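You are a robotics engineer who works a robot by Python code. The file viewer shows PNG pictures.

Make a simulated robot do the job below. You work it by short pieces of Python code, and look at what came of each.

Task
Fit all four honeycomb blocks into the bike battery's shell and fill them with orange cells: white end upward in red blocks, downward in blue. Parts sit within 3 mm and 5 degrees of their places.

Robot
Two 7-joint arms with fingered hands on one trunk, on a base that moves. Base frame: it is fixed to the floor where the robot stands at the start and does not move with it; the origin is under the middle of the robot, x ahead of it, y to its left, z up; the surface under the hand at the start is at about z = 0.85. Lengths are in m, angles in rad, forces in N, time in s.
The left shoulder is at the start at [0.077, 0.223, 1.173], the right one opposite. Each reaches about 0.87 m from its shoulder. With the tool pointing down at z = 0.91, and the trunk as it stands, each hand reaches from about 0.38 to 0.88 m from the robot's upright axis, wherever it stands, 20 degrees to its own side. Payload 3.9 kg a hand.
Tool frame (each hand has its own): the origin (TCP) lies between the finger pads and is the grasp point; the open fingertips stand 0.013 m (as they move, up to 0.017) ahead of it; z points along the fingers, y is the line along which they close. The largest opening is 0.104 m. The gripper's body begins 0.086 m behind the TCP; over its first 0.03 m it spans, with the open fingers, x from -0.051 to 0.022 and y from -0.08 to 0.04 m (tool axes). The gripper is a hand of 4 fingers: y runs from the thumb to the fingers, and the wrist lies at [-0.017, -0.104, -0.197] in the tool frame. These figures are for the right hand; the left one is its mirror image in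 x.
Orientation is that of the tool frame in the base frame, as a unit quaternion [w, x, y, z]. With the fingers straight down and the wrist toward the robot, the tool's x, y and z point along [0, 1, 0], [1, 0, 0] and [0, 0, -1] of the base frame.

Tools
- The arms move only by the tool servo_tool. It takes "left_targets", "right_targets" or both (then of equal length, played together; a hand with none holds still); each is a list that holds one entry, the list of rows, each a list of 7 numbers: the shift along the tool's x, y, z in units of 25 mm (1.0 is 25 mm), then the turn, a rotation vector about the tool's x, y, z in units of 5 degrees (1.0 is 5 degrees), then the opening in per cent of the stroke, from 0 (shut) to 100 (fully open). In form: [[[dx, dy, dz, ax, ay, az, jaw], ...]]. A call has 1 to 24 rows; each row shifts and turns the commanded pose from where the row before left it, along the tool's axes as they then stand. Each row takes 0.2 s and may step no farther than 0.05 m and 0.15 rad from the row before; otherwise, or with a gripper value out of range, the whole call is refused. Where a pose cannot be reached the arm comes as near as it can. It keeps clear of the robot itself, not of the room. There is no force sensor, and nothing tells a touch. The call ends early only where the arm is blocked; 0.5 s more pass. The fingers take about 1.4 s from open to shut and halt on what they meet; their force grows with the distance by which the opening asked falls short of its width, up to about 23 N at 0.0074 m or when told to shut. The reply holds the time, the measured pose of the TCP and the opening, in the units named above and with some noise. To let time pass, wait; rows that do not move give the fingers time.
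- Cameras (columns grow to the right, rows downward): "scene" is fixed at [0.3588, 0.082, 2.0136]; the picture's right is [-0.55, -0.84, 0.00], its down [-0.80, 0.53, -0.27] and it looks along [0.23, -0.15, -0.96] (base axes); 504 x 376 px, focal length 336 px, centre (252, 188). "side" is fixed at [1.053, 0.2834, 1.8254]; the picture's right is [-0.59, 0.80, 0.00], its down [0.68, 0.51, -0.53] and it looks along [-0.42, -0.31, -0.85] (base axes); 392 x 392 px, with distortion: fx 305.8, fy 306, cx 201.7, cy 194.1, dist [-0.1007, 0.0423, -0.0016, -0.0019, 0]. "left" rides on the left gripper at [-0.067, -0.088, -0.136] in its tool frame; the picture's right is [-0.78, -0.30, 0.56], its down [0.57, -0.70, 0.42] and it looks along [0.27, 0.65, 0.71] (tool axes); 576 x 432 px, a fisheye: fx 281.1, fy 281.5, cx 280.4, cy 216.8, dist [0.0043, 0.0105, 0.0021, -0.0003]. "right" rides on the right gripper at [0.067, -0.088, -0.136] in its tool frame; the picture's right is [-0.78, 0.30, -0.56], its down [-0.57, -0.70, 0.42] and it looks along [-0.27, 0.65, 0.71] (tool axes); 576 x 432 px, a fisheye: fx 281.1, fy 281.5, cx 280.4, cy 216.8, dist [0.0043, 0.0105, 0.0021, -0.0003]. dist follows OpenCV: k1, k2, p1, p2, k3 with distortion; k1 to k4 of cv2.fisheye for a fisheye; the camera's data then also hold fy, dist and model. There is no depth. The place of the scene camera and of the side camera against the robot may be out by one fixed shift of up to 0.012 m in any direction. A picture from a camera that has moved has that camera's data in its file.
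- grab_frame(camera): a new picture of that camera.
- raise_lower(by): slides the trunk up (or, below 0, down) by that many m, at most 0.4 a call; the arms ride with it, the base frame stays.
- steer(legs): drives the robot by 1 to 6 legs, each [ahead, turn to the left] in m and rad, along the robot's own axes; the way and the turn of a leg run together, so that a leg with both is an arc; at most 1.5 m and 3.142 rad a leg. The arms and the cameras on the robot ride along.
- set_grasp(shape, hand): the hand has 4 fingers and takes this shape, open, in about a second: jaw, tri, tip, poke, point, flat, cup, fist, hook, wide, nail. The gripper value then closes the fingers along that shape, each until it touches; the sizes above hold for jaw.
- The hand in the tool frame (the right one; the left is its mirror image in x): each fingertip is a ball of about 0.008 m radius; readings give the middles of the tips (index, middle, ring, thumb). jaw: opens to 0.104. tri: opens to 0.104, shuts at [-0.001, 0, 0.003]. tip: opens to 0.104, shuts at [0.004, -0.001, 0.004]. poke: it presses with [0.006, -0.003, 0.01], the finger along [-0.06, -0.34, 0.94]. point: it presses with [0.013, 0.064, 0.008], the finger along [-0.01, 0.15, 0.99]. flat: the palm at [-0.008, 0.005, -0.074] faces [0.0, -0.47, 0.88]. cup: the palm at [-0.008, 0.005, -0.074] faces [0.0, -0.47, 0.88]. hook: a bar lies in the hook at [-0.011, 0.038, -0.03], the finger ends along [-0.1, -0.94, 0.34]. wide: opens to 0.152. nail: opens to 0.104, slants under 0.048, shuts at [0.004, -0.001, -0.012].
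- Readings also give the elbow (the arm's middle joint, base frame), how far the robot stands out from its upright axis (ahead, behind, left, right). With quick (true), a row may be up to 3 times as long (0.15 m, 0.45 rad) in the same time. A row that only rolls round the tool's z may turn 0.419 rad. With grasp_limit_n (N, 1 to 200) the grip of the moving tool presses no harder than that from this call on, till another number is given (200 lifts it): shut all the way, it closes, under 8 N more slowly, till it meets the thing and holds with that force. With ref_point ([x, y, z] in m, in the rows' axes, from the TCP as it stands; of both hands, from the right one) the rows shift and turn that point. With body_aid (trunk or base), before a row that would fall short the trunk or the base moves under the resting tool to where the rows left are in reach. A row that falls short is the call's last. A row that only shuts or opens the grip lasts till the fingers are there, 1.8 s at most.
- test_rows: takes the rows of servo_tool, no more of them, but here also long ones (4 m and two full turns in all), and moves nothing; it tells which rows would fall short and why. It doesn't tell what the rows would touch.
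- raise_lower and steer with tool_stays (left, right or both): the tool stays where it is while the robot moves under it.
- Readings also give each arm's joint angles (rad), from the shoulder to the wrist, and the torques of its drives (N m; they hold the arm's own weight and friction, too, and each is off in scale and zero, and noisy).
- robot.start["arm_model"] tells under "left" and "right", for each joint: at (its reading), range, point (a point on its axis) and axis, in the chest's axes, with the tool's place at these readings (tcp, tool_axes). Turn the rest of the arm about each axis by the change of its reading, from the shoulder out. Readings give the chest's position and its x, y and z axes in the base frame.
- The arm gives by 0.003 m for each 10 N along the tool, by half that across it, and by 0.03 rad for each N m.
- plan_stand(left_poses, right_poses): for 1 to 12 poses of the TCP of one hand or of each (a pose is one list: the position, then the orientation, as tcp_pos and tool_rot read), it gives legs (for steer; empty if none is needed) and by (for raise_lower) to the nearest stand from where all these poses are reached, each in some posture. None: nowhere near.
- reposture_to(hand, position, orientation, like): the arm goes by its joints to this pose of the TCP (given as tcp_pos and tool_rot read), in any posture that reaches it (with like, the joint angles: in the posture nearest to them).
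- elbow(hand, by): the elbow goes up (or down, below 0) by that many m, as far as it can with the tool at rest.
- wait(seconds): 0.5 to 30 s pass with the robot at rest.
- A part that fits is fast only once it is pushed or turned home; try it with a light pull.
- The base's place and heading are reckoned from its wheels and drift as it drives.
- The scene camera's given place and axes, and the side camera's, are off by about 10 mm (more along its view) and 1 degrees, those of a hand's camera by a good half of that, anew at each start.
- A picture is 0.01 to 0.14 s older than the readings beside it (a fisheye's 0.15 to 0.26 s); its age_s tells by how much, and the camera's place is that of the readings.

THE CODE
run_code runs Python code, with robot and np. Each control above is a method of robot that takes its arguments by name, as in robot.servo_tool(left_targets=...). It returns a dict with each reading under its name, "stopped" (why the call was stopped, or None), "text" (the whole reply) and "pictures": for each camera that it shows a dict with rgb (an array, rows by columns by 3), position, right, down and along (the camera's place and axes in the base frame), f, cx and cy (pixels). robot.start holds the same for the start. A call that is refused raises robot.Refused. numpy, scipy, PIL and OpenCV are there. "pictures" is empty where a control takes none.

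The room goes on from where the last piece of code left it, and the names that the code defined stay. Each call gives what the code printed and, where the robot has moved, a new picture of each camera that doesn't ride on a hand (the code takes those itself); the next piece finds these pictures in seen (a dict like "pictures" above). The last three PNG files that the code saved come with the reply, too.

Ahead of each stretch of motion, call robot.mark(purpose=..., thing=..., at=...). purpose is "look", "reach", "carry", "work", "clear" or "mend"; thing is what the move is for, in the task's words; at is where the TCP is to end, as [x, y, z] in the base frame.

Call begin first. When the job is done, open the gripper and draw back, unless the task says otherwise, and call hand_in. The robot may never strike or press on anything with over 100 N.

Request:
begin()

```text
The code runs in /workdir/runs/start0.
t: 0.0
left_tcp_pos: [0.482, 0.3272, 1.1462]
left_tool_rot: [0.0, 0.707, 0.707, 0.0]
left_grip_width: 0.1037
left_shape: jaw
left_fingertips: [[-0.0121, 0.0586, 0.0026], [0.0116, 0.0605, 0.004], [0.0352, 0.0595, 0.0], [0.0, -0.0599, 0.0008]]
left_joint angles: [0.342, 1.269, 0.271, 2.307, 1.279, -1.745, 0.714]
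left_joint torques: [8.24, 11.21, 7.91, -1.28, -0.79, 0.31, 0.11]
left_elbow: [0.157, 0.4946, 1.1135]
right_tcp_pos: [0.4477, -0.1398, 1.1147]
right_tool_rot: [0.0, 0.707, 0.707, 0.0]
right_grip_width: 0.1034
right_shape: jaw
right_fingertips: [[0.0116, 0.0591, 0.003], [-0.0104, 0.0597, 0.0041], [-0.0356, 0.0588, -0.0004], [0.0006, -0.0595, 0.0008]]
right_joint angles: [1.075, 1.314, -0.475, 2.206, -1.831, 1.682, -2.11]
right_joint torques: [10.07, 6.32, 9.1, -1.37, 0.26, -0.53, 0.1]
right_elbow: [0.2449, -0.4649, 1.2016]
trunk travel left (down, up): [-0.625, 0.315]
robot x, y, heading: [-0.0019, 0.0001, 0.001]
stands out: [0.559, 0.235, 0.574, 0.537]
chest position: [-0.0004, 0.0017, 1.1721]
chest axes: [[1.0, 0.0, -0.0002], [0.0, 1.0, 0.0], [0.0002, 0.0, 1.0]]
at 0 s; pictures: scene, side
```

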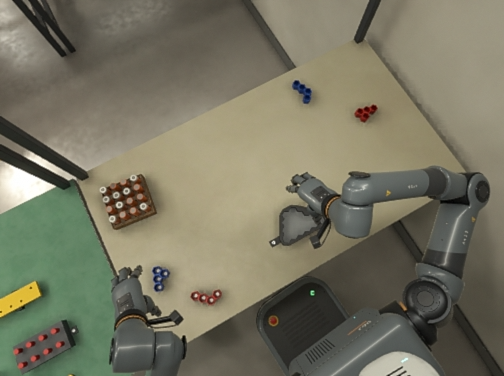

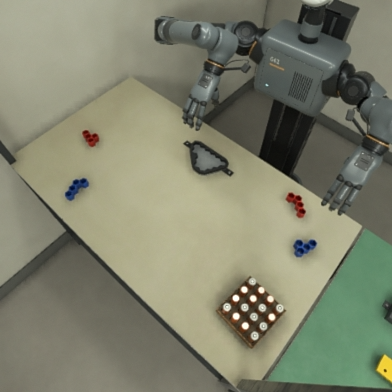

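```python
from PIL import Image
import cv2, json
print(robot.start.keys())
for k,v in robot.start.items():
    if k not in('pictures',): print(k, str(v)[:1500])
P={}
for c in ['scene','side','left','right']:
    r=robot.grab_frame(camera=c)
    p=r['pictures'][c]; P[c]=p
    print(c,{k:v for k,v in p.items() if k!='rgb'})
def save(name,rgb,s=1,box=None):
    im=Image.fromarray(np.asarray(rgb).astype(np.uint8))
    if box: im=im.crop(box)
    im=im.resize((int(im.width*s),int(im.height*s)),Image.BICUBIC); im.save(name)
save('l.png',P['left']['rgb'],2); save('r.png',P['right']['rgb'],2);save('s.png',P['scene']['rgb'],3)
```

```text
dict_keys(['stopped', 'text', 't', 'left_tcp_pos', 'left_tool_rot', 'left_grip_width', 'left_shape', 'left_fingertips', 'left_joint angles', 'left_joint torques', 'left_elbow', 'right_tcp_pos', 'right_tool_rot', 'right_grip_width', 'right_shape', 'right_fingertips', 'right_joint angles', 'right_joint torques', 'right_elbow', 'trunk travel left (down, up)', 'robot x, y, heading', 'stands out', 'chest position', 'chest axes', 'pictures', 'arm_model'])
stopped None
text t: 0.0
left_tcp_pos: [0.482, 0.3272, 1.1462]
left_tool_rot: [0.0, 0.707, 0.707, 0.0]
left_grip_width: 0.1037
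left_shape: jaw
left_fingertips: [[-0.0121, 0.0586, 0.0026], [0.0116, 0.0605, 0.004], [0.0352, 0.0595, 0.0], [0.0, -0.0599, 0.0008]]
left_joint angles: [0.342, 1.269, 0.271, 2.307, 1.279, -1.745, 0.714]
left_joint torques: [8.24, 11.21, 7.91, -1.28, -0.79, 0.31, 0.11]
left_elbow: [0.157, 0.4946, 1.1135]
right_tcp_pos: [0.4477, -0.1398, 1.1147]
right_tool_rot: [0.0, 0.707, 0.707, 0.0]
right_grip_width: 0.1034
right_shape: jaw
right_fingertips: [[0.0116, 0.0591, 0.003], [-0.0104, 0.0597, 0.0041], [-0.0356, 0.0588, -0.0004], [0.0006, -0.0595, 0.0008]]
right_joint angles: [1.075, 1.314, -0.475, 2.206, -1.831, 1.682, -2.11]
right_joint torques: [10.07, 6.32, 9.1, -1.37, 0.26, -0.53, 0.1]
right_elbow: [0.2449, -0.4649, 1.2016]
trunk travel left (down, up): [-0.625, 0.315]
robot x, y, heading: [-0.0019, 0.0001, 0.001]
stands out: [0.559, 0.235, 0.574, 0.537]
chest position: [-0.0004, 0.0017, 1.1721]
chest axes: [[1.0, 0.0, -0.0002], [0.0, 1.0, 0.0], [0.0002, 0.0, 1.0]]
t 0.0
left_tcp_pos [0.482, 0.3272, 1.1462]
left_tool_rot [0.0, 0.707, 0.707, 0.0]
left_grip_width 0.1037
left_shape jaw
left_fingertips [[-0.0121, 0.0586, 0.0026], [0.0116, 0.0605, 0.004], [0.0352, 0.0595, 0.0], [0.0, -0.0599, 0.0008]]
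left_joint angles [0.342, 1.269, 0.271, 2.307, 1.279, -1.745, 0.714]
left_joint torques [8.24, 11.21, 7.91, -1.28, -0.79, 0.31, 0.11]
left_elbow [0.157, 0.4946, 1.1135]
right_tcp_pos [0.4477, -0.1398, 1.1147]
right_tool_rot [0.0, 0.707, 0.707, 0.0]
right_grip_width 0.1034
right_shape jaw
right_fingertips [[0.0116, 0.0591, 0.003], [-0.0104, 0.0597, 0.0041], [-0.0356, 0.0588, -0.0004], [0.0006, -0.0595, 0.0008]]
right_joint angles [1.075, 1.314, -0.475, 2.206, -1.831, 1.682, -2.11]
right_joint torques [10.07, 6.32, 9.1, -1.37, 0.26, -0.53, 0.1]
right_elbow [0.2449, -0.4649, 1.2016]
trunk travel left (down, up) [-0.625, 0.315]
robot x, y, heading [-0.0019, 0.0001, 0.001]
stands out [0.559, 0.235, 0.574, 0.537]
chest position [-0.0004, 0.0017, 1.1721]
chest axes [[1.0, 0.0, -0.0002], [0.0, 1.0, 0.0], [0.0002, 0.0, 1.0]]
arm_model {'left': {'at': [0.34226, 1.26868, 0.27053, 2.30785, 1.27898, -1.7462, 0.71401], 'range': [[-1.15192, 2.96706], [-0.40143, 2.56563], [-2.56563, 2.56563], [0.03491, 2.51327], [-2.86234, 2.86234], [-2.00713, 2.00713], [-3.00197, 3.00197]], 'point': [[0.0698, 0.1535, 0.0001], [0.0767, 0.2226, 0.0012], [0.0932, 0.3046, -0.0218], [0.1565, 0.4956, -0.0593], [0.2308, 0.4459, 0.01], [0.3764, 0.3431, 0.1704], [0.4095, 0.3431, 0.1265]], 'axis': [[0.0, -0.9553, -0.2956], [0.9419, -0.0992, 0.3208], [-0.1901, -0.945, 0.266], [0.5184, -0.3268, -0.7902], [-0.4895, 0.6443, -0.5876], [-0.5224, -0.7562, -0.394], [-0.602, -0.0001, 0.7985]], 'slides': [False, False, False, False, False, False, False], 'tcp': [0.4809, 0.3263, -0.0261], 'tool_axes': [[-0.0006, 1.0, -0.0003], [1.0, 0.0006, 0.0003], [0.0003, -0.0003, -1.0]]}, 'right': {'at': [1.0746, 1.31406, -0.4749, 2.20557, -1.8305, 1.68232, -2.10958], 'range': [[-1.15192, 2.96706], [-0.40143, 2.56563], [-2.56563, 2.56563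], [0.03491, 2.51327], [-2.86234, 2.86234], [-2.00713, 2.00713], [-3.00197, 3.00197]], 'point': [[0.0698, -0.1536, 0.0001], [0.0879, -0.2199, 0.0104], [0.1282, -0.2967, 0.0113], [0.2451, -0.4638, 0.0283], [0.3068, -0.3848, 0.0805], [0.3434, -0.1555, 0.1404], [0.3766, -0.1555, 0.0965]], 'axis': [[0.0, -0.9554, 0.2955], [-0.4759, -0.2598, -0.8402], [0.4647, -0.8854, 0.0106], [-0.4464, -0.224, 0.8664], [0.3401, 0.8531, 0.3957], [-0.6854, 0.513, -0.5168], [0.6021, -0.0001, -0.7985]], 'slides': [False, False, False, False, False, Fals
scene {'position': array([0.3588, 0.082 , 2.0136]), 'right': array([-0.5495, -0.8355,  0.    ]), 'down': array([-0.8044,  0.5291, -0.27  ]), 'along': array([ 0.2256, -0.1484, -0.9629]), 'f': 336.0, 'cx': 252.0, 'cy': 188.0, 'age_s': 0.102}
side {'position': array([1.053 , 0.2834, 1.8254]), 'right': array([-0.5945,  0.8041,  0.    ]), 'down': array([ 0.6841,  0.5058, -0.5255]), 'along': array([-0.4226, -0.3124, -0.8508]), 'f': 305.8, 'cx': 201.7, 'cy': 194.1, 'fy': 306.0, 'dist': array([-0.1007,  0.0423, -0.0016, -0.0019,  0.    ]), 'model': 'radial', 'age_s': 0.105}
left {'position': array([0.3927, 0.2595, 1.2816]), 'right': array([-0.2953, -0.7757, -0.5577]), 'down': array([-0.7021,  0.5721, -0.424 ]), 'along': array([ 0.6479,  0.2663, -0.7136]), 'f': 281.1, 'cx': 280.4, 'cy': 216.8, 'fy': 281.5, 'dist': array([ 0.0043,  0.0105,  0.0021, -0.0003]), 'model': 'fisheye', 'age_s': 0.182}
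right {'position': array([ 0.3603, -0.0727,  1.252 ]), 'right': array([ 0.296 , -0.7746,  0.5589]), 'down': array([-0.7011, -0.5736, -0.4236]), 'along': array([ 0.6487, -0.2665, -0.7128]), 'f': 281.1, 'cx': 280.4, 'cy': 216.8, 'fy': 281.5, 'dist': array([ 0.0043,  0.0105,  0.0021, -0.0003]), 'model': 'fisheye', 'age_s': 0.201}
at 0 s; pictures: l.png, r.png, s.png
```

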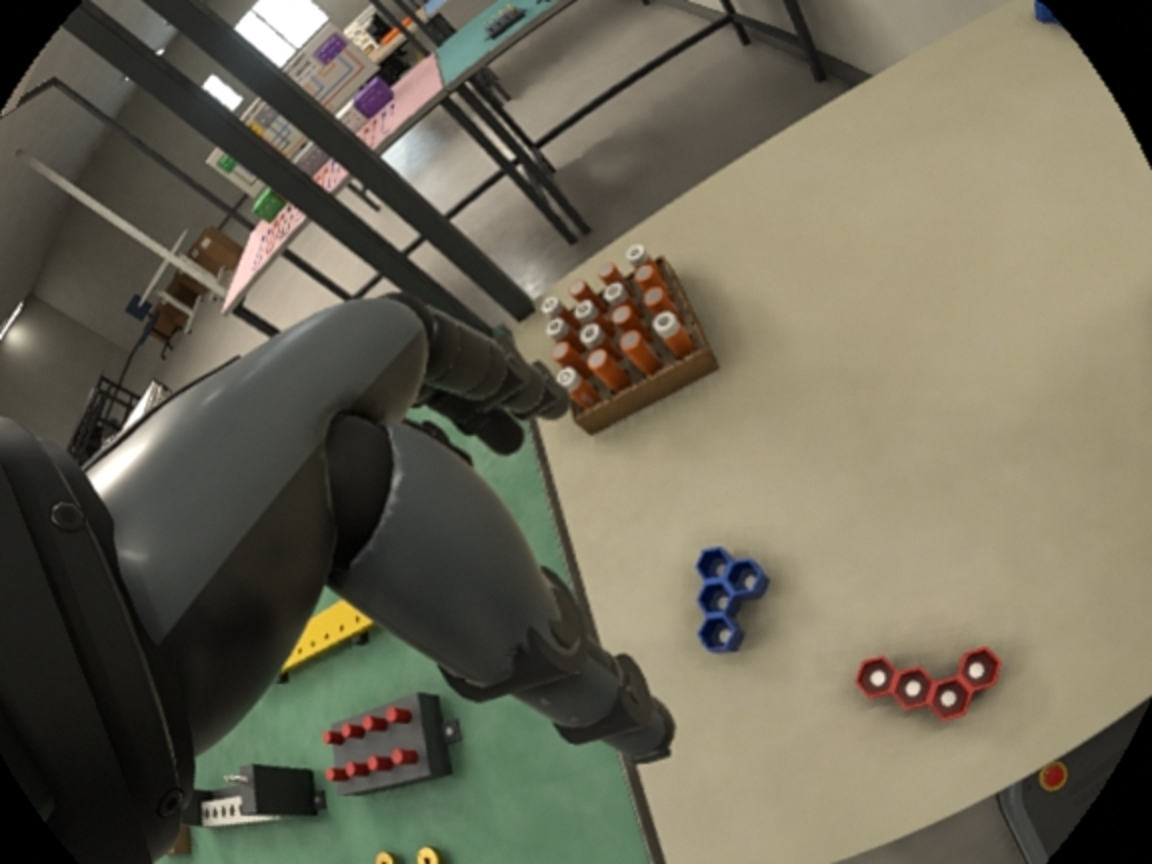

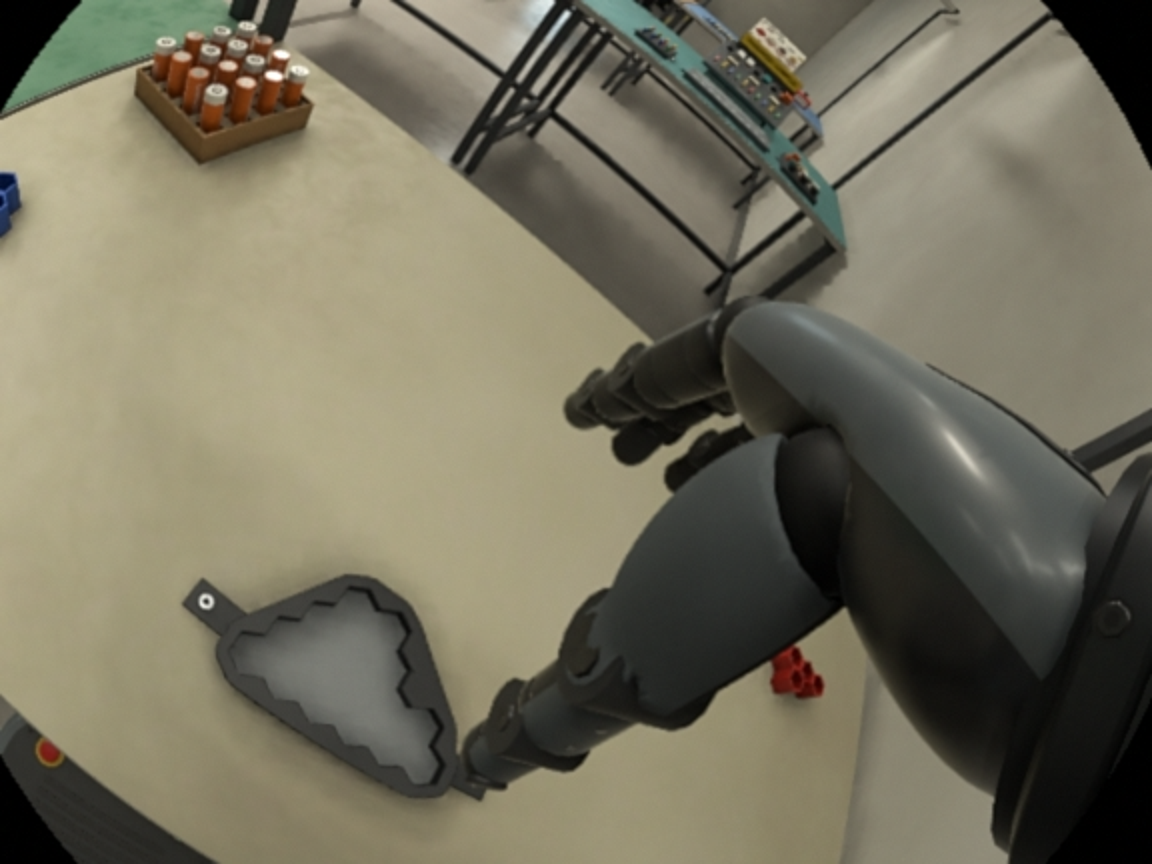

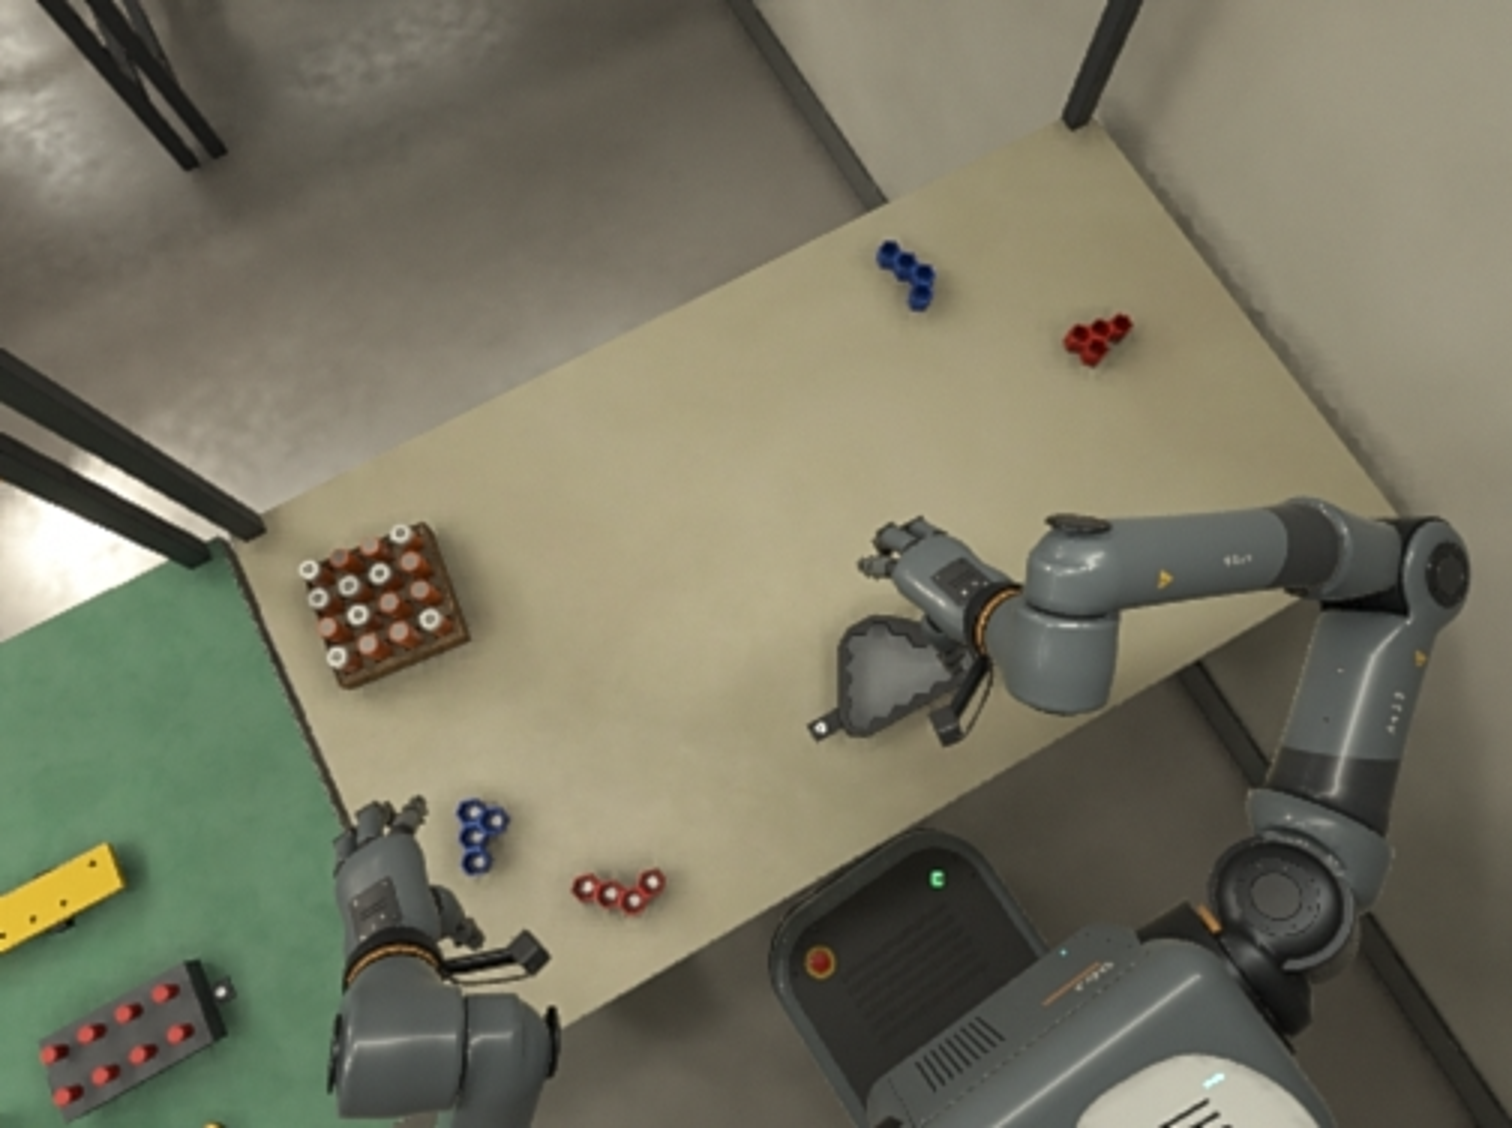

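```python
from scipy.spatial.transform import Rotation as Rot
from scipy.optimize import least_squares
import time, pickle
def camR(p): return np.array([p['right'],p['down'],p['along']],float)
def proj(p,X):
    X=np.asarray(X,float); sh=X.shape[:-1]; X=X.reshape(-1,3)
    c=(X-p['position'])@camR(p).T
    m=p.get('model'); fy=p.get('fy',p['f'])
    if m=='fisheye':
        r=np.hypot(c[:,0],c[:,1])+1e-12; th=np.arctan2(r,c[:,2]); k=p['dist']
        td=th*(1+k[0]*th**2+k[1]*th**4+k[2]*th**6+k[3]*th**8)
        x=td*c[:,0]/r; y=td*c[:,1]/r
    else:
        x=c[:,0]/c[:,2]; y=c[:,1]/c[:,2]
        if m=='radial':
            k1,k2,p1,p2,k3=p['dist']; r2=x*x+y*y; g=1+k1*r2+k2*r2**2+k3*r2**3
            x,y=x*g+2*p1*x*y+p2*(r2+2*x*x), y*g+p1*(r2+2*y*y)+2*p2*x*y
    return np.stack([p['f']*x+p['cx'],fy*y+p['cy']],-1).reshape(sh+(2,))
def ray(p,uv):
    uv=np.asarray(uv,float).reshape(-1,2); fy=p.get('fy',p['f'])
    x=(uv[:,0]-p['cx'])/p['f']; y=(uv[:,1]-p['cy'])/fy; m=p.get('model')
    if m=='fisheye':
        td=np.hypot(x,y)+1e-12; th=td.copy(); k=p['dist']
        for _ in range(20): th=td/(1+k[0]*th**2+k[1]*th**4+k[2]*th**6+k[3]*th**8)
        c=np.stack([np.sin(th)*x/td,np.sin(th)*y/td,np.cos(th)],-1)
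    else:
        if m=='radial':
            q=cv2.undistortPoints(uv.reshape(-1,1,2),np.array([[p['f'],0,p['cx']],[0,fy,p['cy']],[0,0,1]]),np.array(p['dist'])).reshape(-1,2); x,y=q[:,0],q[:,1]
        c=np.stack([x,y,np.ones_like(x)],-1)
    d=c@camR(p); return d/np.linalg.norm(d,axis=1,keepdims=True)
def onz(p,uv,z):
    d=ray(p,uv); t=(z-p['position'][2])/d[:,2]; return p['position']+d*t[:,None]
def grab(c,n=1):
    acc=None
    for i in range(n):
        p=robot.grab_frame(camera=c)['pictures'][c]
        acc=p['rgb'].astype(float) if acc is None else acc+p['rgb']
    p=dict(p); p['rgb']=acc/n; return p
def top(p,cx,cy,z,half=0.08,res=0.0002,gain=1.0,grid=True):
    n=int(2*half/res); a=(np.arange(n)-n/2+0.5)*res
    X=np.stack([np.repeat((cx-a)[:,None],n,1),np.repeat((cy-a)[None,:],n,0),np.full((n,n),z)],-1)
    uv=proj(p,X).astype(np.float32)
    im=cv2.remap(np.asarray(p['rgb'],np.float32),uv[...,0],uv[...,1],cv2.INTER_CUBIC)
    im=np.clip(im*gain,0,255).astype(np.uint8).copy()
    if grid:
        for g in np.arange(np.ceil((cx-half)*100),(cx+half)*100):
            r=int((cx-g/100)/res+n/2); cv2.line(im,(0,r),(8,r),(255,255,0),1)
            if g%2==0: cv2.putText(im,'%d'%g,(10,r+4),0,0.4,(255,255,0),1)
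        for g in np.arange(np.ceil((cy-half)*100),(cy+half)*100):
            r=int((cy-g/100)/res+n/2); cv2.line(im,(r,0),(r,8),(255,255,0),1)
            if g%2==0: cv2.putText(im,'%d'%g,(r-8,20),0,0.4,(255,255,0),1)
    return im
P0={c:grab(c,8) for c in ['scene','side','left','right']}
for nm,a,b in [('shell screw',(273.5,242.5),(229,172)),('blueL',(160,279),(303,247)),('redL',(206,298),(295,204)),('blueR',(303,91),(76,187)),('redR',(366,113),(91,138)),('crate',(126,200),(252,310))]:
    print(nm,onz(P0['scene'],a,0.86).round(3),onz(P0['side'],b,0.86).round(3))
save('a.png',P0['right']['rgb'],6,(80,270,260,410))
save('b.png',P0['left']['rgb'],5,(320,250,520,380))
save('c.png',P0['left']['rgb'],8,(255,110,375,230))
```

```text
shell screw [[ 0.428 -0.051  0.86 ]] [[ 0.429 -0.046  0.86 ]]
blueL [[0.535 0.331 0.86 ]] [[0.539 0.332 0.86 ]]
redL [[0.4   0.235 0.86 ]] [[0.404 0.23  0.86 ]]
blueR [[ 0.847 -0.476  0.86 ]] [[ 0.833 -0.476  0.86 ]]
redR [[ 0.638 -0.621  0.86 ]] [[ 0.628 -0.615  0.86 ]]
crate [[0.837 0.3   0.86 ]] [[0.816 0.3   0.86 ]]
at 0 s; pictures: a.png, b.png, c.png
```

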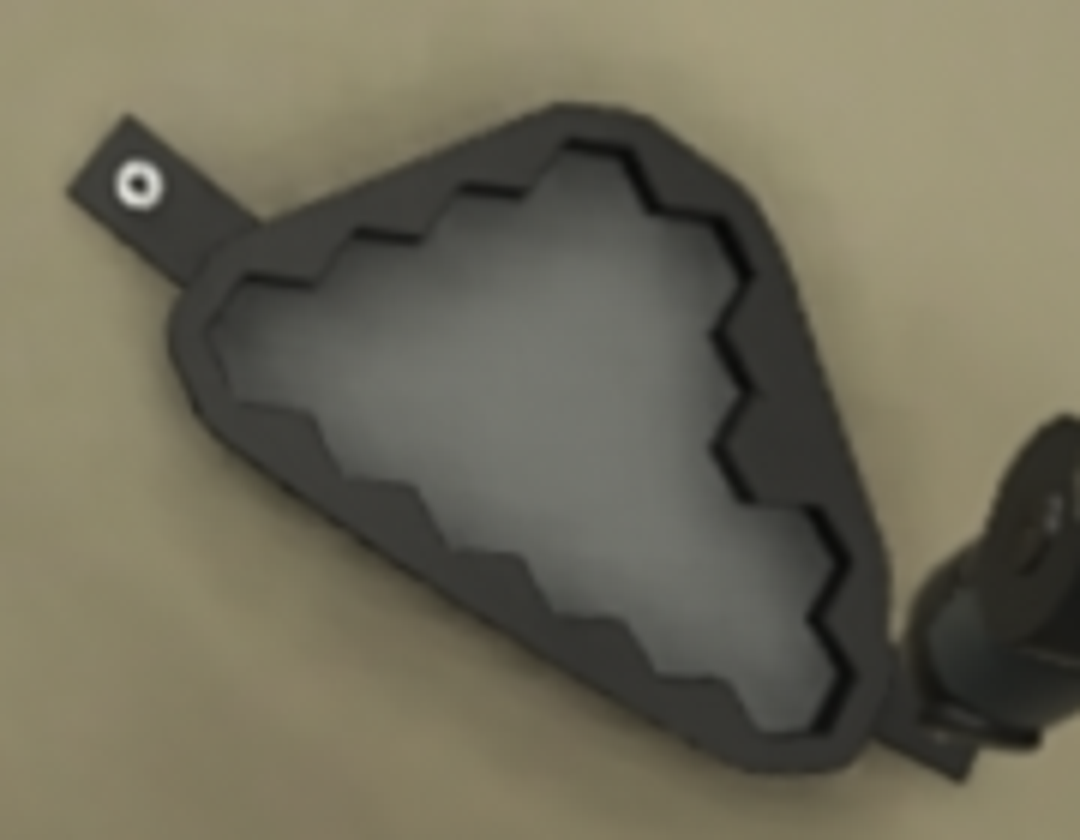

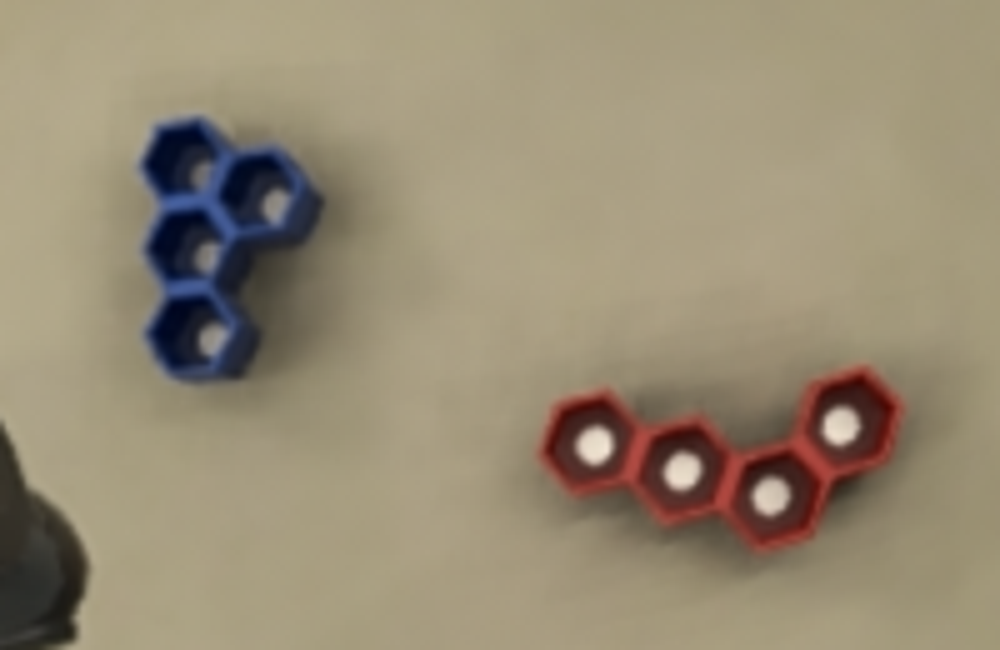

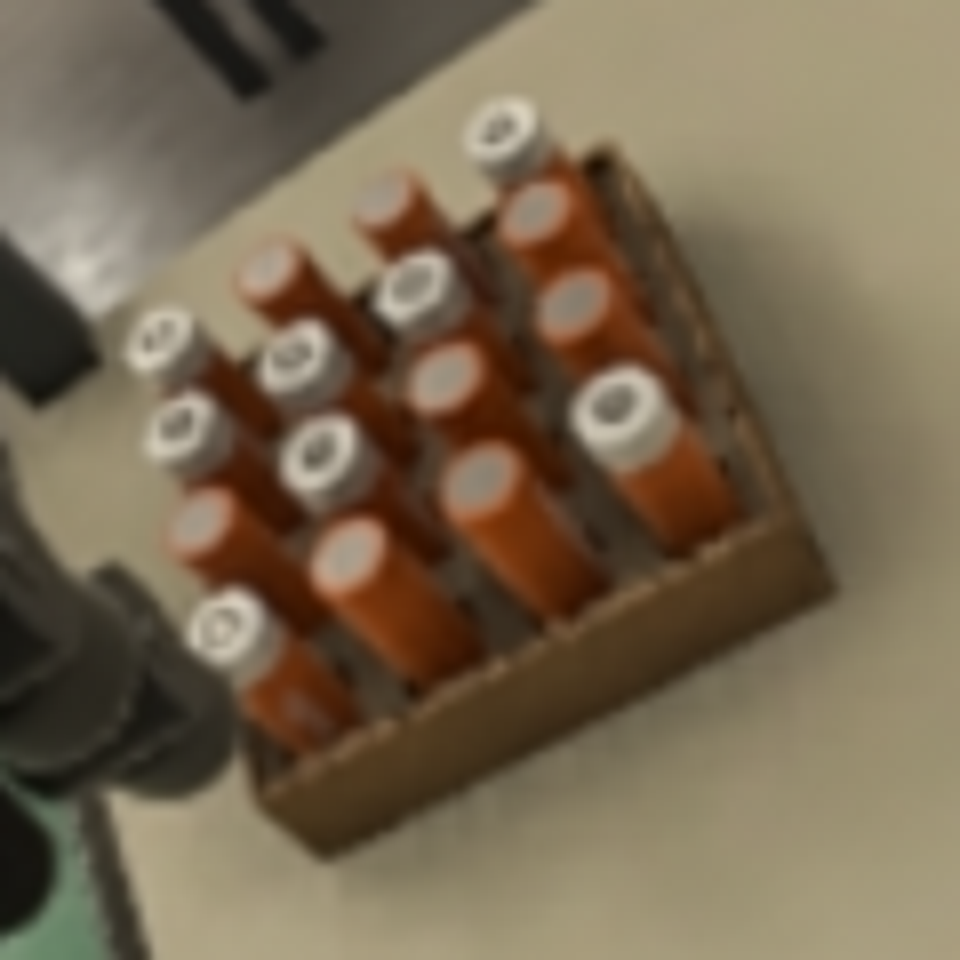

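```python
def sv(name,*ims):
    h=max(i.shape[0] for i in ims)
    Image.fromarray(np.hstack([np.pad(i,((0,h-i.shape[0]),(0,4),(0,0))) for i in ims]).astype(np.uint8)).save(name)
sv('a.png',top(P0['right'],0.44,-0.14,0.865,0.11,0.00025,1.6),top(P0['side'],0.44,-0.14,0.865,0.11,0.00025,1.4))
sv('b.png',top(P0['left'],0.46,0.28,0.875,0.14,0.0004,1.2),top(P0['scene'],0.46,0.28,0.875,0.14,0.0004,1.2))
sv('c.png',top(P0['scene'],0.73,-0.54,0.875,0.17,0.0005,1.4),top(P0['side'],0.73,-0.54,0.875,0.17,0.0005,1.4))
```

```text
at 0 s; pictures: a.png, b.png, c.png
```

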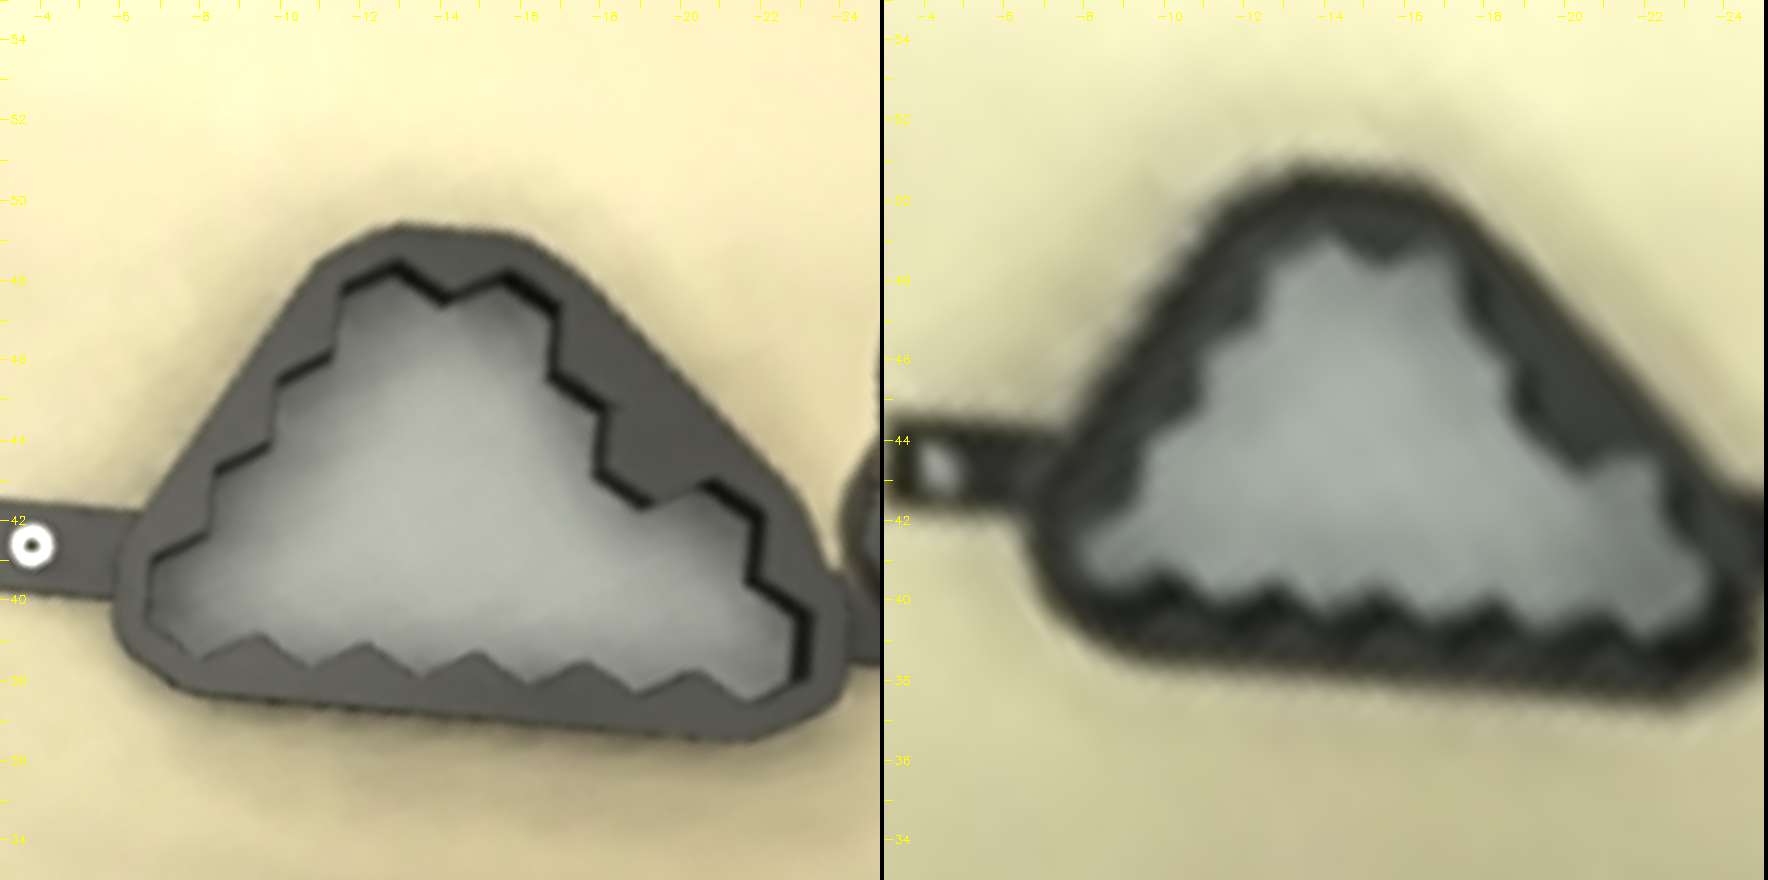

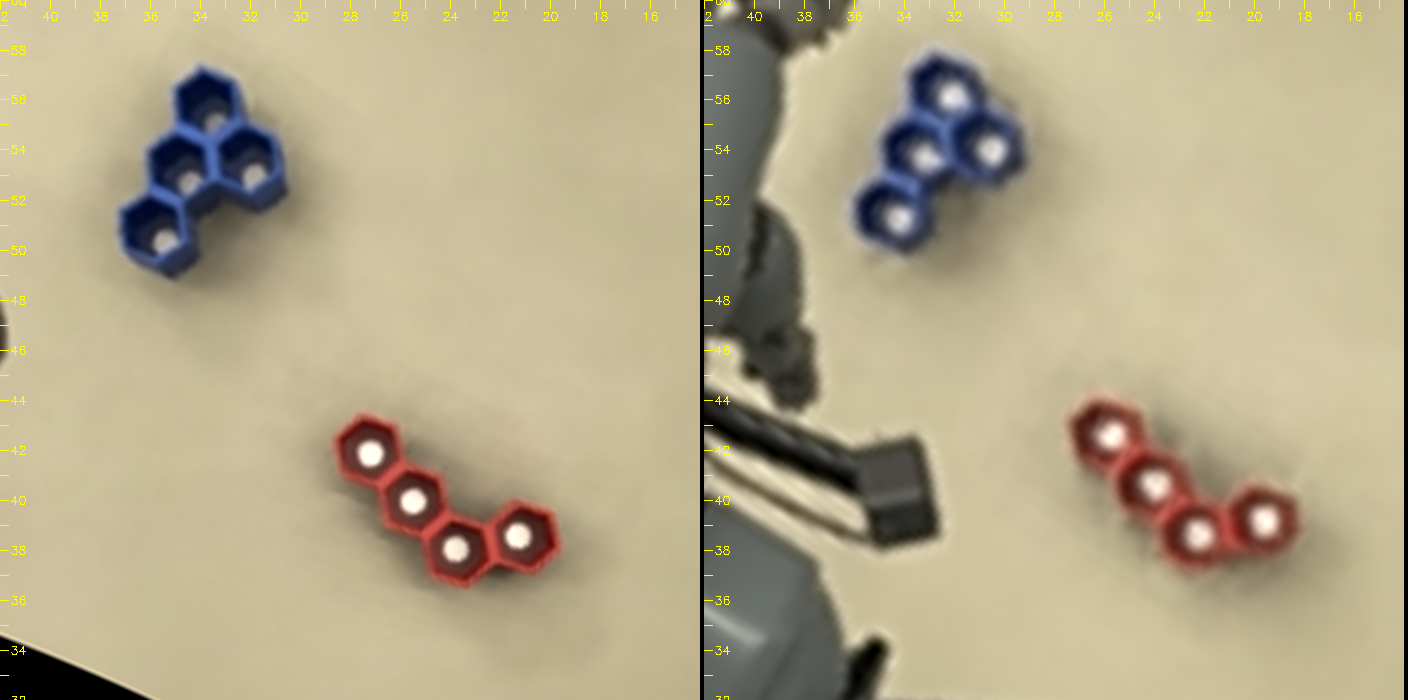

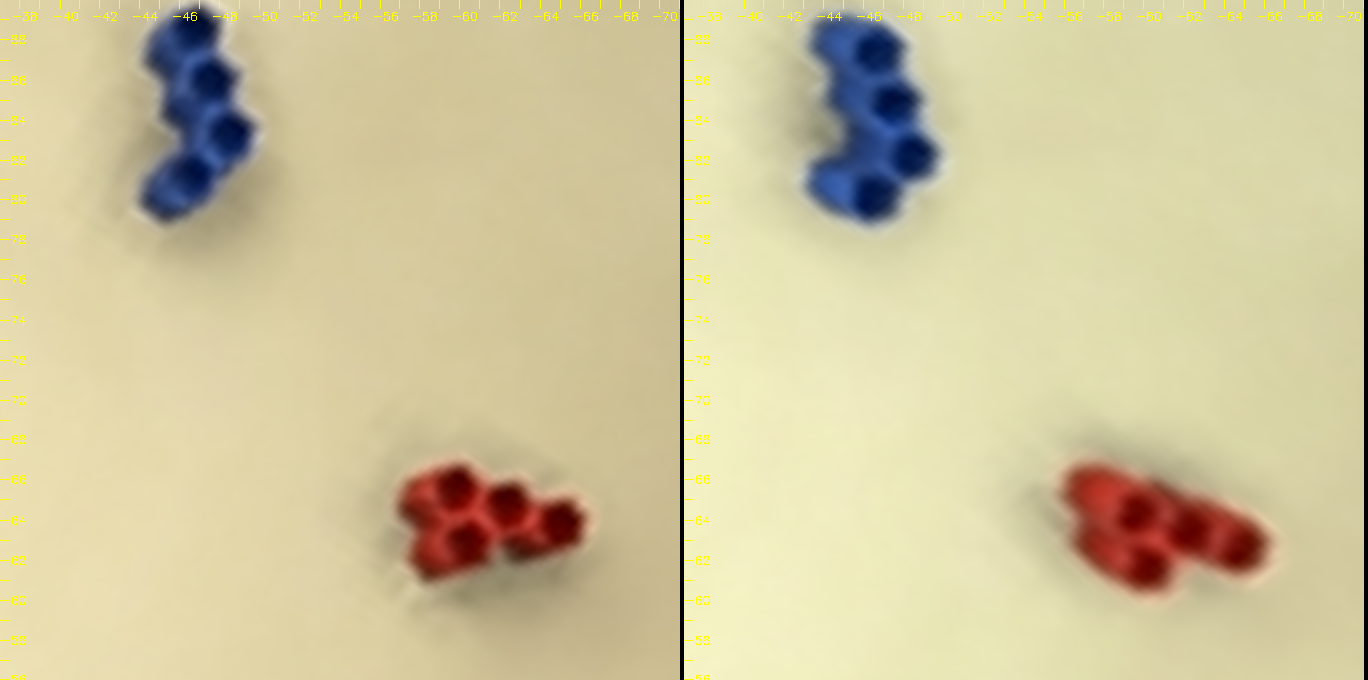

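```python
import itertools
cells=[(i,0) for i in range(6)]+[(i,1) for i in range(5)]+[(i,2) for i in range(3)]+[(i,3) for i in range(2)]
# pieces: line (0,0),(1,0),(2,0) along +u ; CCW positive, view from above
pieces={'blueL':[(0,0),(1,0),(2,0),(2,-1)],'redR':[(0,0),(1,0),(2,0),(1,1)],'redL':[(0,0),(1,0),(2,0),(2,1)],'blueR':[(0,0),(1,0),(2,0),(3,-1)]}
def rot(c,k):
    for _ in range(k): c=(-c[1],c[0]+c[1])
    return c
pl={}
for n,pc in pieces.items():
    pl[n]=[]
    for k in range(6):
        for o in cells:
            q=[(rot(c,k)[0]+o[0],rot(c,k)[1]+o[1]) for c in pc]
            if all(x in cells for x in q): pl[n].append((k,q))
sols=[]
for cmb in itertools.product(*[pl[n] for n in pieces]):
    if len(set(sum([c[1] for c in cmb],[])))==16: sols.append(dict(zip(pieces,cmb)))
for s in sols:
    print(s)
    m={c:n for n in s for c in s[n][1]}
    for j in (3,2,1,0): print('   '*j+''.join('%-6s'%m[(i,j)] for i in range(6) if (i,j) in m))
print(json.dumps(robot.start['arm_model']['right']))
print([m for m in dir(robot) if not m.startswith('_')])
```

```text
{'blueL': (1, [(0, 1), (0, 2), (0, 3), (1, 2)]), 'redR': (0, [(0, 0), (1, 0), (2, 0), (1, 1)]), 'redL': (5, [(1, 3), (2, 2), (3, 1), (4, 1)]), 'blueR': (3, [(5, 0), (4, 0), (3, 0), (2, 1)])}
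         blueL redL  
      blueL blueL redL  
   blueL redR  blueR redL  redL  
redR  redR  redR  blueR blueR blueR 
{"at": [1.0746, 1.31406, -0.4749, 2.20557, -1.8305, 1.68232, -2.10958], "range": [[-1.15192, 2.96706], [-0.40143, 2.56563], [-2.56563, 2.56563], [0.03491, 2.51327], [-2.86234, 2.86234], [-2.00713, 2.00713], [-3.00197, 3.00197]], "point": [[0.0698, -0.1536, 0.0001], [0.0879, -0.2199, 0.0104], [0.1282, -0.2967, 0.0113], [0.2451, -0.4638, 0.0283], [0.3068, -0.3848, 0.0805], [0.3434, -0.1555, 0.1404], [0.3766, -0.1555, 0.0965]], "axis": [[0.0, -0.9554, 0.2955], [-0.4759, -0.2598, -0.8402], [0.4647, -0.8854, 0.0106], [-0.4464, -0.224, 0.8664], [0.3401, 0.8531, 0.3957], [-0.6854, 0.513, -0.5168], [0.6021, -0.0001, -0.7985]], "slides": [false, false, false, false, false, false, false], "tcp": [0.4479, -0.1387, -0.0561], "tool_axes": [[-0.0001, 1.0, -0.0001], [1.0, 0.0001, 0.0003], [0.0003, -0.0001, -1.0]]}
['Refused', 'start']
at 0 s; pictures: none, as the robot has not moved
```

```python
AM=robot.start['arm_model']
def rodr(a,t):
    a=np.asarray(a); K=np.array([[0,-a[2],a[1]],[a[2],0,-a[0]],[-a[1],a[0],0]]); return np.eye(3)+np.sin(t)*K+(1-np.cos(t))*K@K
for h in AM:
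    pass
ARM={h:dict(at=np.array(AM[h]['at']),rng=np.array(AM[h]['range']),pt=np.array(AM[h]['point']),ax=np.array(AM[h]['axis'])/np.linalg.norm(AM[h]['axis'],axis=1,keepdims=True),tcp=np.array(AM[h]['tcp']),R=Rot.from_matrix(np.array(AM[h]['tool_axes']).T).as_matrix()) for h in ('left','right')}
def fk(h,q,full=False):
    A=ARM[h]; R=np.eye(3); t=np.zeros(3); pts=[];axs=[]
    for i in range(7):
        pts.append(R@A['pt'][i]+t); axs.append(R@A['ax'][i])
        Ri=rodr(A['ax'][i],q[i]-A['at'][i]); t=t+R@(A['pt'][i]-Ri@A['pt'][i]); R=R@Ri
    p=R@A['tcp']+t; Rt=R@A['R']
    return (p,Rt,np.array(pts),np.array(axs)) if full else (p,Rt)
def Rdown(yaw,tilt=0,roll=0):
    # yaw: heading of tool y (deg, CCW from +x); tilt about tool x, roll about tool y
    R0=np.array([[0,1,0],[1,0,0],[0,0,-1.]]).T
    return Rot.from_euler('z',yaw,degrees=True).as_matrix()@R0@Rot.from_euler('x',tilt,degrees=True).as_matrix()@Rot.from_euler('y',roll,degrees=True).as_matrix()
def ik(h,p,R,q0,base=(0,0,0),cz=1.172,it=60,marg=0.05):
    Rb=Rot.from_euler('z',base[2]).as_matrix(); p=Rb.T@(np.array(p)-np.array([base[0],base[1],cz])); R=Rb.T@R
    A=ARM[h]; q=np.array(q0,float); lo=A['rng'][:,0]+marg; hi=A['rng'][:,1]-marg
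    for k in range(it):
        pp,RR,pts,axs=fk(h,q,True)
        e=np.r_[p-pp,0.3*Rot.from_matrix(R@RR.T).as_rotvec()]
        if np.linalg.norm(e)<2e-4: return q,True
        J=np.vstack([np.cross(axs,pp-pts).T,0.3*axs.T])
        for _ in range(3):
            dq=J.T@np.linalg.solve(J@J.T+1e-4*np.eye(6),e)
            bad=((q<=lo+1e-9)&(dq<0))|((q>=hi-1e-9)&(dq>0))
            if not bad.any(): break
            J[:,bad]=0
        m=np.abs(dq).max()
        if m>0.3: dq*=0.3/m
        q=np.clip(q+dq,lo,hi)
    return q,False
def yawrange(h,p,base=(0,0,0),cz=1.172,tilt=0):
    y0=np.degrees(np.arctan2(p[1]-base[1]-(0.2 if h=='left' else -0.2),p[0]-base[0]))
    q,ok=ik(h,p,Rdown(y0,tilt),ARM[h]['at'],base,cz,200)
    if not ok: return None
    out=[]
    for s in(-1,1):
        qq=q.copy(); y=y0
        while abs(y-y0)<250:
            q2,ok=ik(h,p,Rdown(y+5*s,tilt),qq,base,cz)
            if not ok: break
            qq=q2;y+=5*s
        out.append(round(y))
    return out
T={'shell':(0.42,-0.15,0.87),'shellhi':(0.42,-0.15,0.97),'blueL':(0.535,0.335,0.865),'redL':(0.40,0.24,0.865),'blueR':(0.84,-0.46,0.865),'redR':(0.63,-0.60,0.865),'crate':(0.80,0.30,0.91),'cratefar':(0.86,0.34,0.97)}
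for base in [(0,0,0),(0.06,0,0),(0.1,0,0)]:
  print(base)
  for n,p in T.items(): print('  ',n,'L',yawrange('left',p,base) if p[1]>-0.3 else '', 'R',yawrange('right',p,base) if p[1]<0.32 else '')
```

```text
(0, 0, 0)
   shell L [-260, 25] R [-243, 47]
   shellhi L [-260, 100] R [-243, 37]
   blueL L [-206, 119] R 
   redL L None R [-47, 73]
   blueR L  R None
   redR L  R [-107, -27]
   crate L [-23, 52] R None
   cratefar L None R 
(0.06, 0, 0)
   shell L [-274, 21] R None
   shellhi L [-274, 91] R None
   blueL L [-219, 111] R 
   redL L None R [-48, 82]
   blueR L  R None
   redR L  R [-135, -25]
   crate L [-57, 88] R None
   cratefar L [-20, 55] R 
(0.1, 0, 0)
   shell L [-288, 22] R None
   shellhi L [-283, 87] R None
   blueL L [-223, 107] R 
   redL L None R [-39, 86]
   blueR L  R [-69, -19]
   redR L  R [-157, -27]
   crate L [-77, 113] R None
   cratefar L [-45, 80] R
at 0 s; pictures: none, as the robot has not moved
```

```python
src=r'''
S3=np.sqrt(3)
def ax2(c): c=np.asarray(c,float); return np.stack([c[...,0]+c[...,1]/2,c[...,1]*S3/2],-1)
NB=[(1,0),(0,1),(-1,1),(-1,0),(0,-1),(1,-1)]
def Rz(a): c,s=np.cos(a),np.sin(a); return np.array([[c,-s,0],[s,c,0],[0,0,1.]])
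def outline(cs,pitch,off):
    # closed CCW outline of a polyhex, offset outward by off
    E=[]
    for c in cs:
        for k,n in enumerate(NB):
            if (c[0]+n[0],c[1]+n[1]) not in cs:
                a=[ax2(c)*pitch+pitch/S3*np.array([np.cos(t),np.sin(t)]) for t in np.radians([60*k-30,60*k+30])]
                E.append((a[0],a[1],k))
    o=[E.pop(0)]
    while E:
        i=int(np.argmin([np.linalg.norm(e[0]-o[-1][1]) for e in E])); o.append(E.pop(i))
    V=[];K=[]
    for i,e in enumerate(o):
        n1=np.array([np.cos(np.radians(60*o[i-1][2])),np.sin(np.radians(60*o[i-1][2]))]); n2=np.array([np.cos(np.radians(60*e[2])),np.sin(np.radians(60*e[2]))])
        V.append(e[0]+off*(n1+n2)/(1+n1@n2)); K.append(e[2])
    return np.array(V),K
_oc={}
def outl(cs,pitch,off):
    k=tuple(cs)
    if k not in _oc:
        V,K=outline(cs,1.0,0); V2,_=outline(cs,1.0,1.0); _oc[k]=(V,V2-V,K)
    V,D,K=_oc[k]; return V*pitch+D*off,K
def z3(V,z): return np.c_[V,np.full(len(V),z)]
HEX=np.array([[np.cos(t),np.sin(t)] for t in np.radians(60*np.arange(6)-30)])/S3
CIR=np.array([[np.cos(t),np.sin(t)] for t in np.linspace(0,2*np.pi,24,endpoint=False)])
def block_polys(name,R,t,G,cam):
    # block frame: origin at top of cell (0,0), x along the line of three, z up
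    cs=pieces[name]; p=G['pitch']; H=G['H']; W=lambda V:V@R.T+t; c=R.T@(cam-t)
    V,K=outl(cs,p,-G['gap']); L=[]; walls=[]
    for i in range(len(V)):
        a,b=V[i],V[(i+1)%len(V)]; n=np.array([b[1]-a[1],a[0]-b[0]])
        if n@(c[:2]-a)>0: walls.append((-np.linalg.norm((a+b)/2-c[:2]),np.array([[*a,0],[*b,0],[*b,-H],[*a,-H]]),'o%d'%K[i]))
    for cc in cs:
        m=ax2(cc)*p; h=m+HEX*G['din']; zf=-H+G['floor']
        L.append((W(z3(h,zf)),'floor')); L.append((W(z3(m+CIR*G['dot'],zf)),'dot'))
        for i in range(6):
            a,b=h[i],h[(i+1)%6]; n=-np.array([b[1]-a[1],a[0]-b[0]])
            if n@(c[:2]-a)>0: walls.append((-np.linalg.norm((a+b)/2-c[:2]),np.array([[*a,0],[*b,0],[*b,zf],[*a,zf]]),'i%d'%i))
    walls.sort(key=lambda w:w[0]); L+=[(W(w[1]),w[2]) for w in walls]
    L.append(([W(z3(V,0))]+[W(z3(ax2(cc)*p+HEX*G['din'],0)) for cc in cs],'top'))
    return L
def raster(p,L,roi,ss,labs):
    x0,y0,x1,y1=roi; im=np.zeros(((y1-y0)*ss,(x1-x0)*ss),np.uint8)
    flat=[];idx=[]
    for V,l in L:
        Vs=V if isinstance(V,list) else [V]; idx.append([len(v) for v in Vs]); flat+=Vs
    uv=proj(p,np.vstack(flat)); q=np.round((((uv-[x0,y0])+0.5)*ss-0.5)*16).astype(np.int32); k=0
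    for (V,l),ns in zip(L,idx):
        ps=[]
        for n in ns: ps.append(q[k:k+n]); k+=n
        if l not in labs: labs[l]=len(labs)
        cv2.fillPoly(im,ps,labs[l],cv2.LINE_8,4)
    return im
def pfit(p,fn,x0,steps,sig=0.8,ss=8,pad=5,mask=None,it=12,prior=None,show=None,rob=12.,sched=None,near=5):
    # fn(x)->(camera dict, polygons).  photometric fit with free colours per face class
    x=np.array(x0,float); steps=np.array(steps,float); x00=x.copy()
    for k in range(it):
        pc,L=fn(x); uv=proj(pc,np.vstack([np.vstack(V) if isinstance(V,list) else V for V,l in L]))
        Hh,Ww=p['rgb'].shape[:2]; ex=(sched[k] if sched is not None and k<len(sched) else 0); pd=pad+int(3*ex)
        roi=[max(int(uv[:,0].min())-pd,0),max(int(uv[:,1].min())-pd,0),min(int(uv[:,0].max())+pd+1,Ww),min(int(uv[:,1].max())+pd+1,Hh)]
        I=np.asarray(p['rgb'],np.float32)[roi[1]:roi[3],roi[0]:roi[2]]; h,w=I.shape[:2]
        if ex: I=cv2.GaussianBlur(I,(0,0),ex)
        sg=np.hypot(sig,ex); s_=ss if max(h,w)*ss<1400 else max(3,1400//max(h,w))
        dn=lambda a:cv2.GaussianBlur(cv2.resize(a,(w,h),interpolation=cv2.INTER_AREA),(0,0),sg)
        labs={'bg':0}; lab=raster(pc,L,roi,s_,labs); n=len(labs)
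        B=np.stack([dn((lab==i).astype(np.float32)) for i in range(n)],-1)
        l1=lab[s_//2::s_,s_//2::s_]; ed=(cv2.morphologyEx(l1,cv2.MORPH_GRADIENT,np.ones((3,3),np.uint8))>0).astype(np.uint8)
        W0=(cv2.distanceTransform(1-ed,cv2.DIST_L2,3)<=near-1+2*ex).astype(np.float32)
        if mask is not None: W0*=mask[roi[1]:roi[3],roi[0]:roi[2]]
        if 'ign' in labs: W0*=B[...,labs['ign']]<0.03
        # local colours: per class, smoothly varying
        Bf=B.reshape(-1,n); If=I.reshape(-1,3); wt=W0.ravel().copy()
        for _ in range(3):
            C=np.linalg.solve((Bf*wt[:,None]).T@Bf+0.05*np.eye(n),(Bf*wt[:,None]).T@If+0.05*If.mean(0))
            r=If-Bf@C; wt=W0.ravel()/(1+(r**2).mean(1)/(2*rob)**2)
        r=r.reshape(h,w,3); wi=wt.reshape(h,w); M=(Bf@C).reshape(h,w,3).astype(np.float32)
        for i in range(n):
            b=B[...,i]; ww=(wi*b**4).astype(np.float32)
            M+=b[...,None]*cv2.GaussianBlur((r*ww[...,None]).astype(np.float32),(0,0),3+ex)/(cv2.GaussianBlur(ww,(0,0),3+ex)[...,None]+0.05)
        r=(I-M).reshape(-1,3); wt=W0.ravel()/(1+(r**2).mean(1)/rob**2)
        def ren(xx):
            pc_,L_=fn(xx); ll=dict(labs); lb=raster(pc_,L_,roi,s_,ll); CC=np.vstack([C,np.tile(C.mean(0),(len(ll)-n,1))]).astype(np.float32)
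            return dn(CC[lb]).reshape(-1,3)
        J=[]
        for i in range(len(x)):
            d=np.zeros(len(x)); d[i]=steps[i]; J.append(((ren(x+d)-ren(x-d))/2).ravel())
        J=np.array(J,float).T; w3=np.repeat(wt,3); A=(J*w3[:,None]).T@J; b=(J*w3[:,None]).T@r.ravel()
        s2=(w3*r.ravel()**2).sum()/w3.sum()
        if prior is not None:
            pr=s2*30*(steps/np.array(prior))**2; A=A+np.diag(pr); b=b+pr*(x00-x)/steps
        dx=np.linalg.solve(A+1e-3*np.eye(len(x)),b)*1.3; dx=np.clip(dx,-6,6); x=x+dx*steps
        if np.abs(dx).max()<0.03 and not ex: break
    sd=np.sqrt(np.diag(np.linalg.inv(A+1e-3*np.eye(len(x))))*s2*30)*steps
    z=max(2,min(12,560//max(h,w))); big=cv2.resize(I,None,fx=z,fy=z,interpolation=cv2.INTER_CUBIC); pc,L=fn(x)
    lb=raster(pc,L,roi,z,{'bg':0}); e=(lb!=np.roll(lb,1,0))|(lb!=np.roll(lb,1,1)); ov=np.clip(big*1.3,0,255); ov[e]=0.4*ov[e]+0.6*np.array([0,255,0])
    return x,sd,np.sqrt(s2),ov.astype(np.uint8)
'''
exec(src)
G=dict(pitch=0.0265,H=0.03,gap=0.0003,din=0.0215,floor=0.002,dot=0.005)
def uv2yaw(a): return np.radians(a-90)   # heading in the top view -> base yaw
ims=[]
for name,x0 in [('blueL',[0.506,0.357,uv2yaw(68)]),('redL',[0.42,0.272,uv2yaw(-48)])]:
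    def fn(x):
        g=dict(G,pitch=x[3],H=x[4],din=x[5],dot=x[6],gap=x[7],floor=x[8])
        return P0['left'],block_polys(name,Rz(x[2]),np.array([x[0],x[1],0.877]),g,P0['left']['position'])
    x,sd,rms,ov=pfit(P0['left'],fn,x0+[0.0265,0.03,0.0215,0.005,0.0003,0.002],[3e-4,3e-4,0.008,2e-4,1e-3,4e-4,3e-4,2e-4,1e-3],sched=[2,1.5,1,1],it=20,prior=[1,1,1,1,.01,1,1,.001,.002])
    print(name,x.round(4),sd.round(4),rms); ims.append(ov)
sv('a.png',*ims)
```

```text
blueL [ 5.087e-01  3.587e-01 -4.127e-01  2.690e-02  3.200e-02  2.240e-02
  5.200e-03  5.000e-04  7.300e-03] [0.0001 0.0001 0.0021 0.0001 0.0004 0.0001 0.0001 0.0001 0.0006] 5.491335
redL [ 4.1980e-01  2.7240e-01 -2.4137e+00  2.6900e-02  2.6100e-02  2.2000e-02
  5.2000e-03 -1.0000e-04  1.9000e-03] [0.0001 0.0001 0.0014 0.     0.0014 0.0001 0.     0.0001 0.0014] 5.918178
at 0 s; pictures: a.png
```

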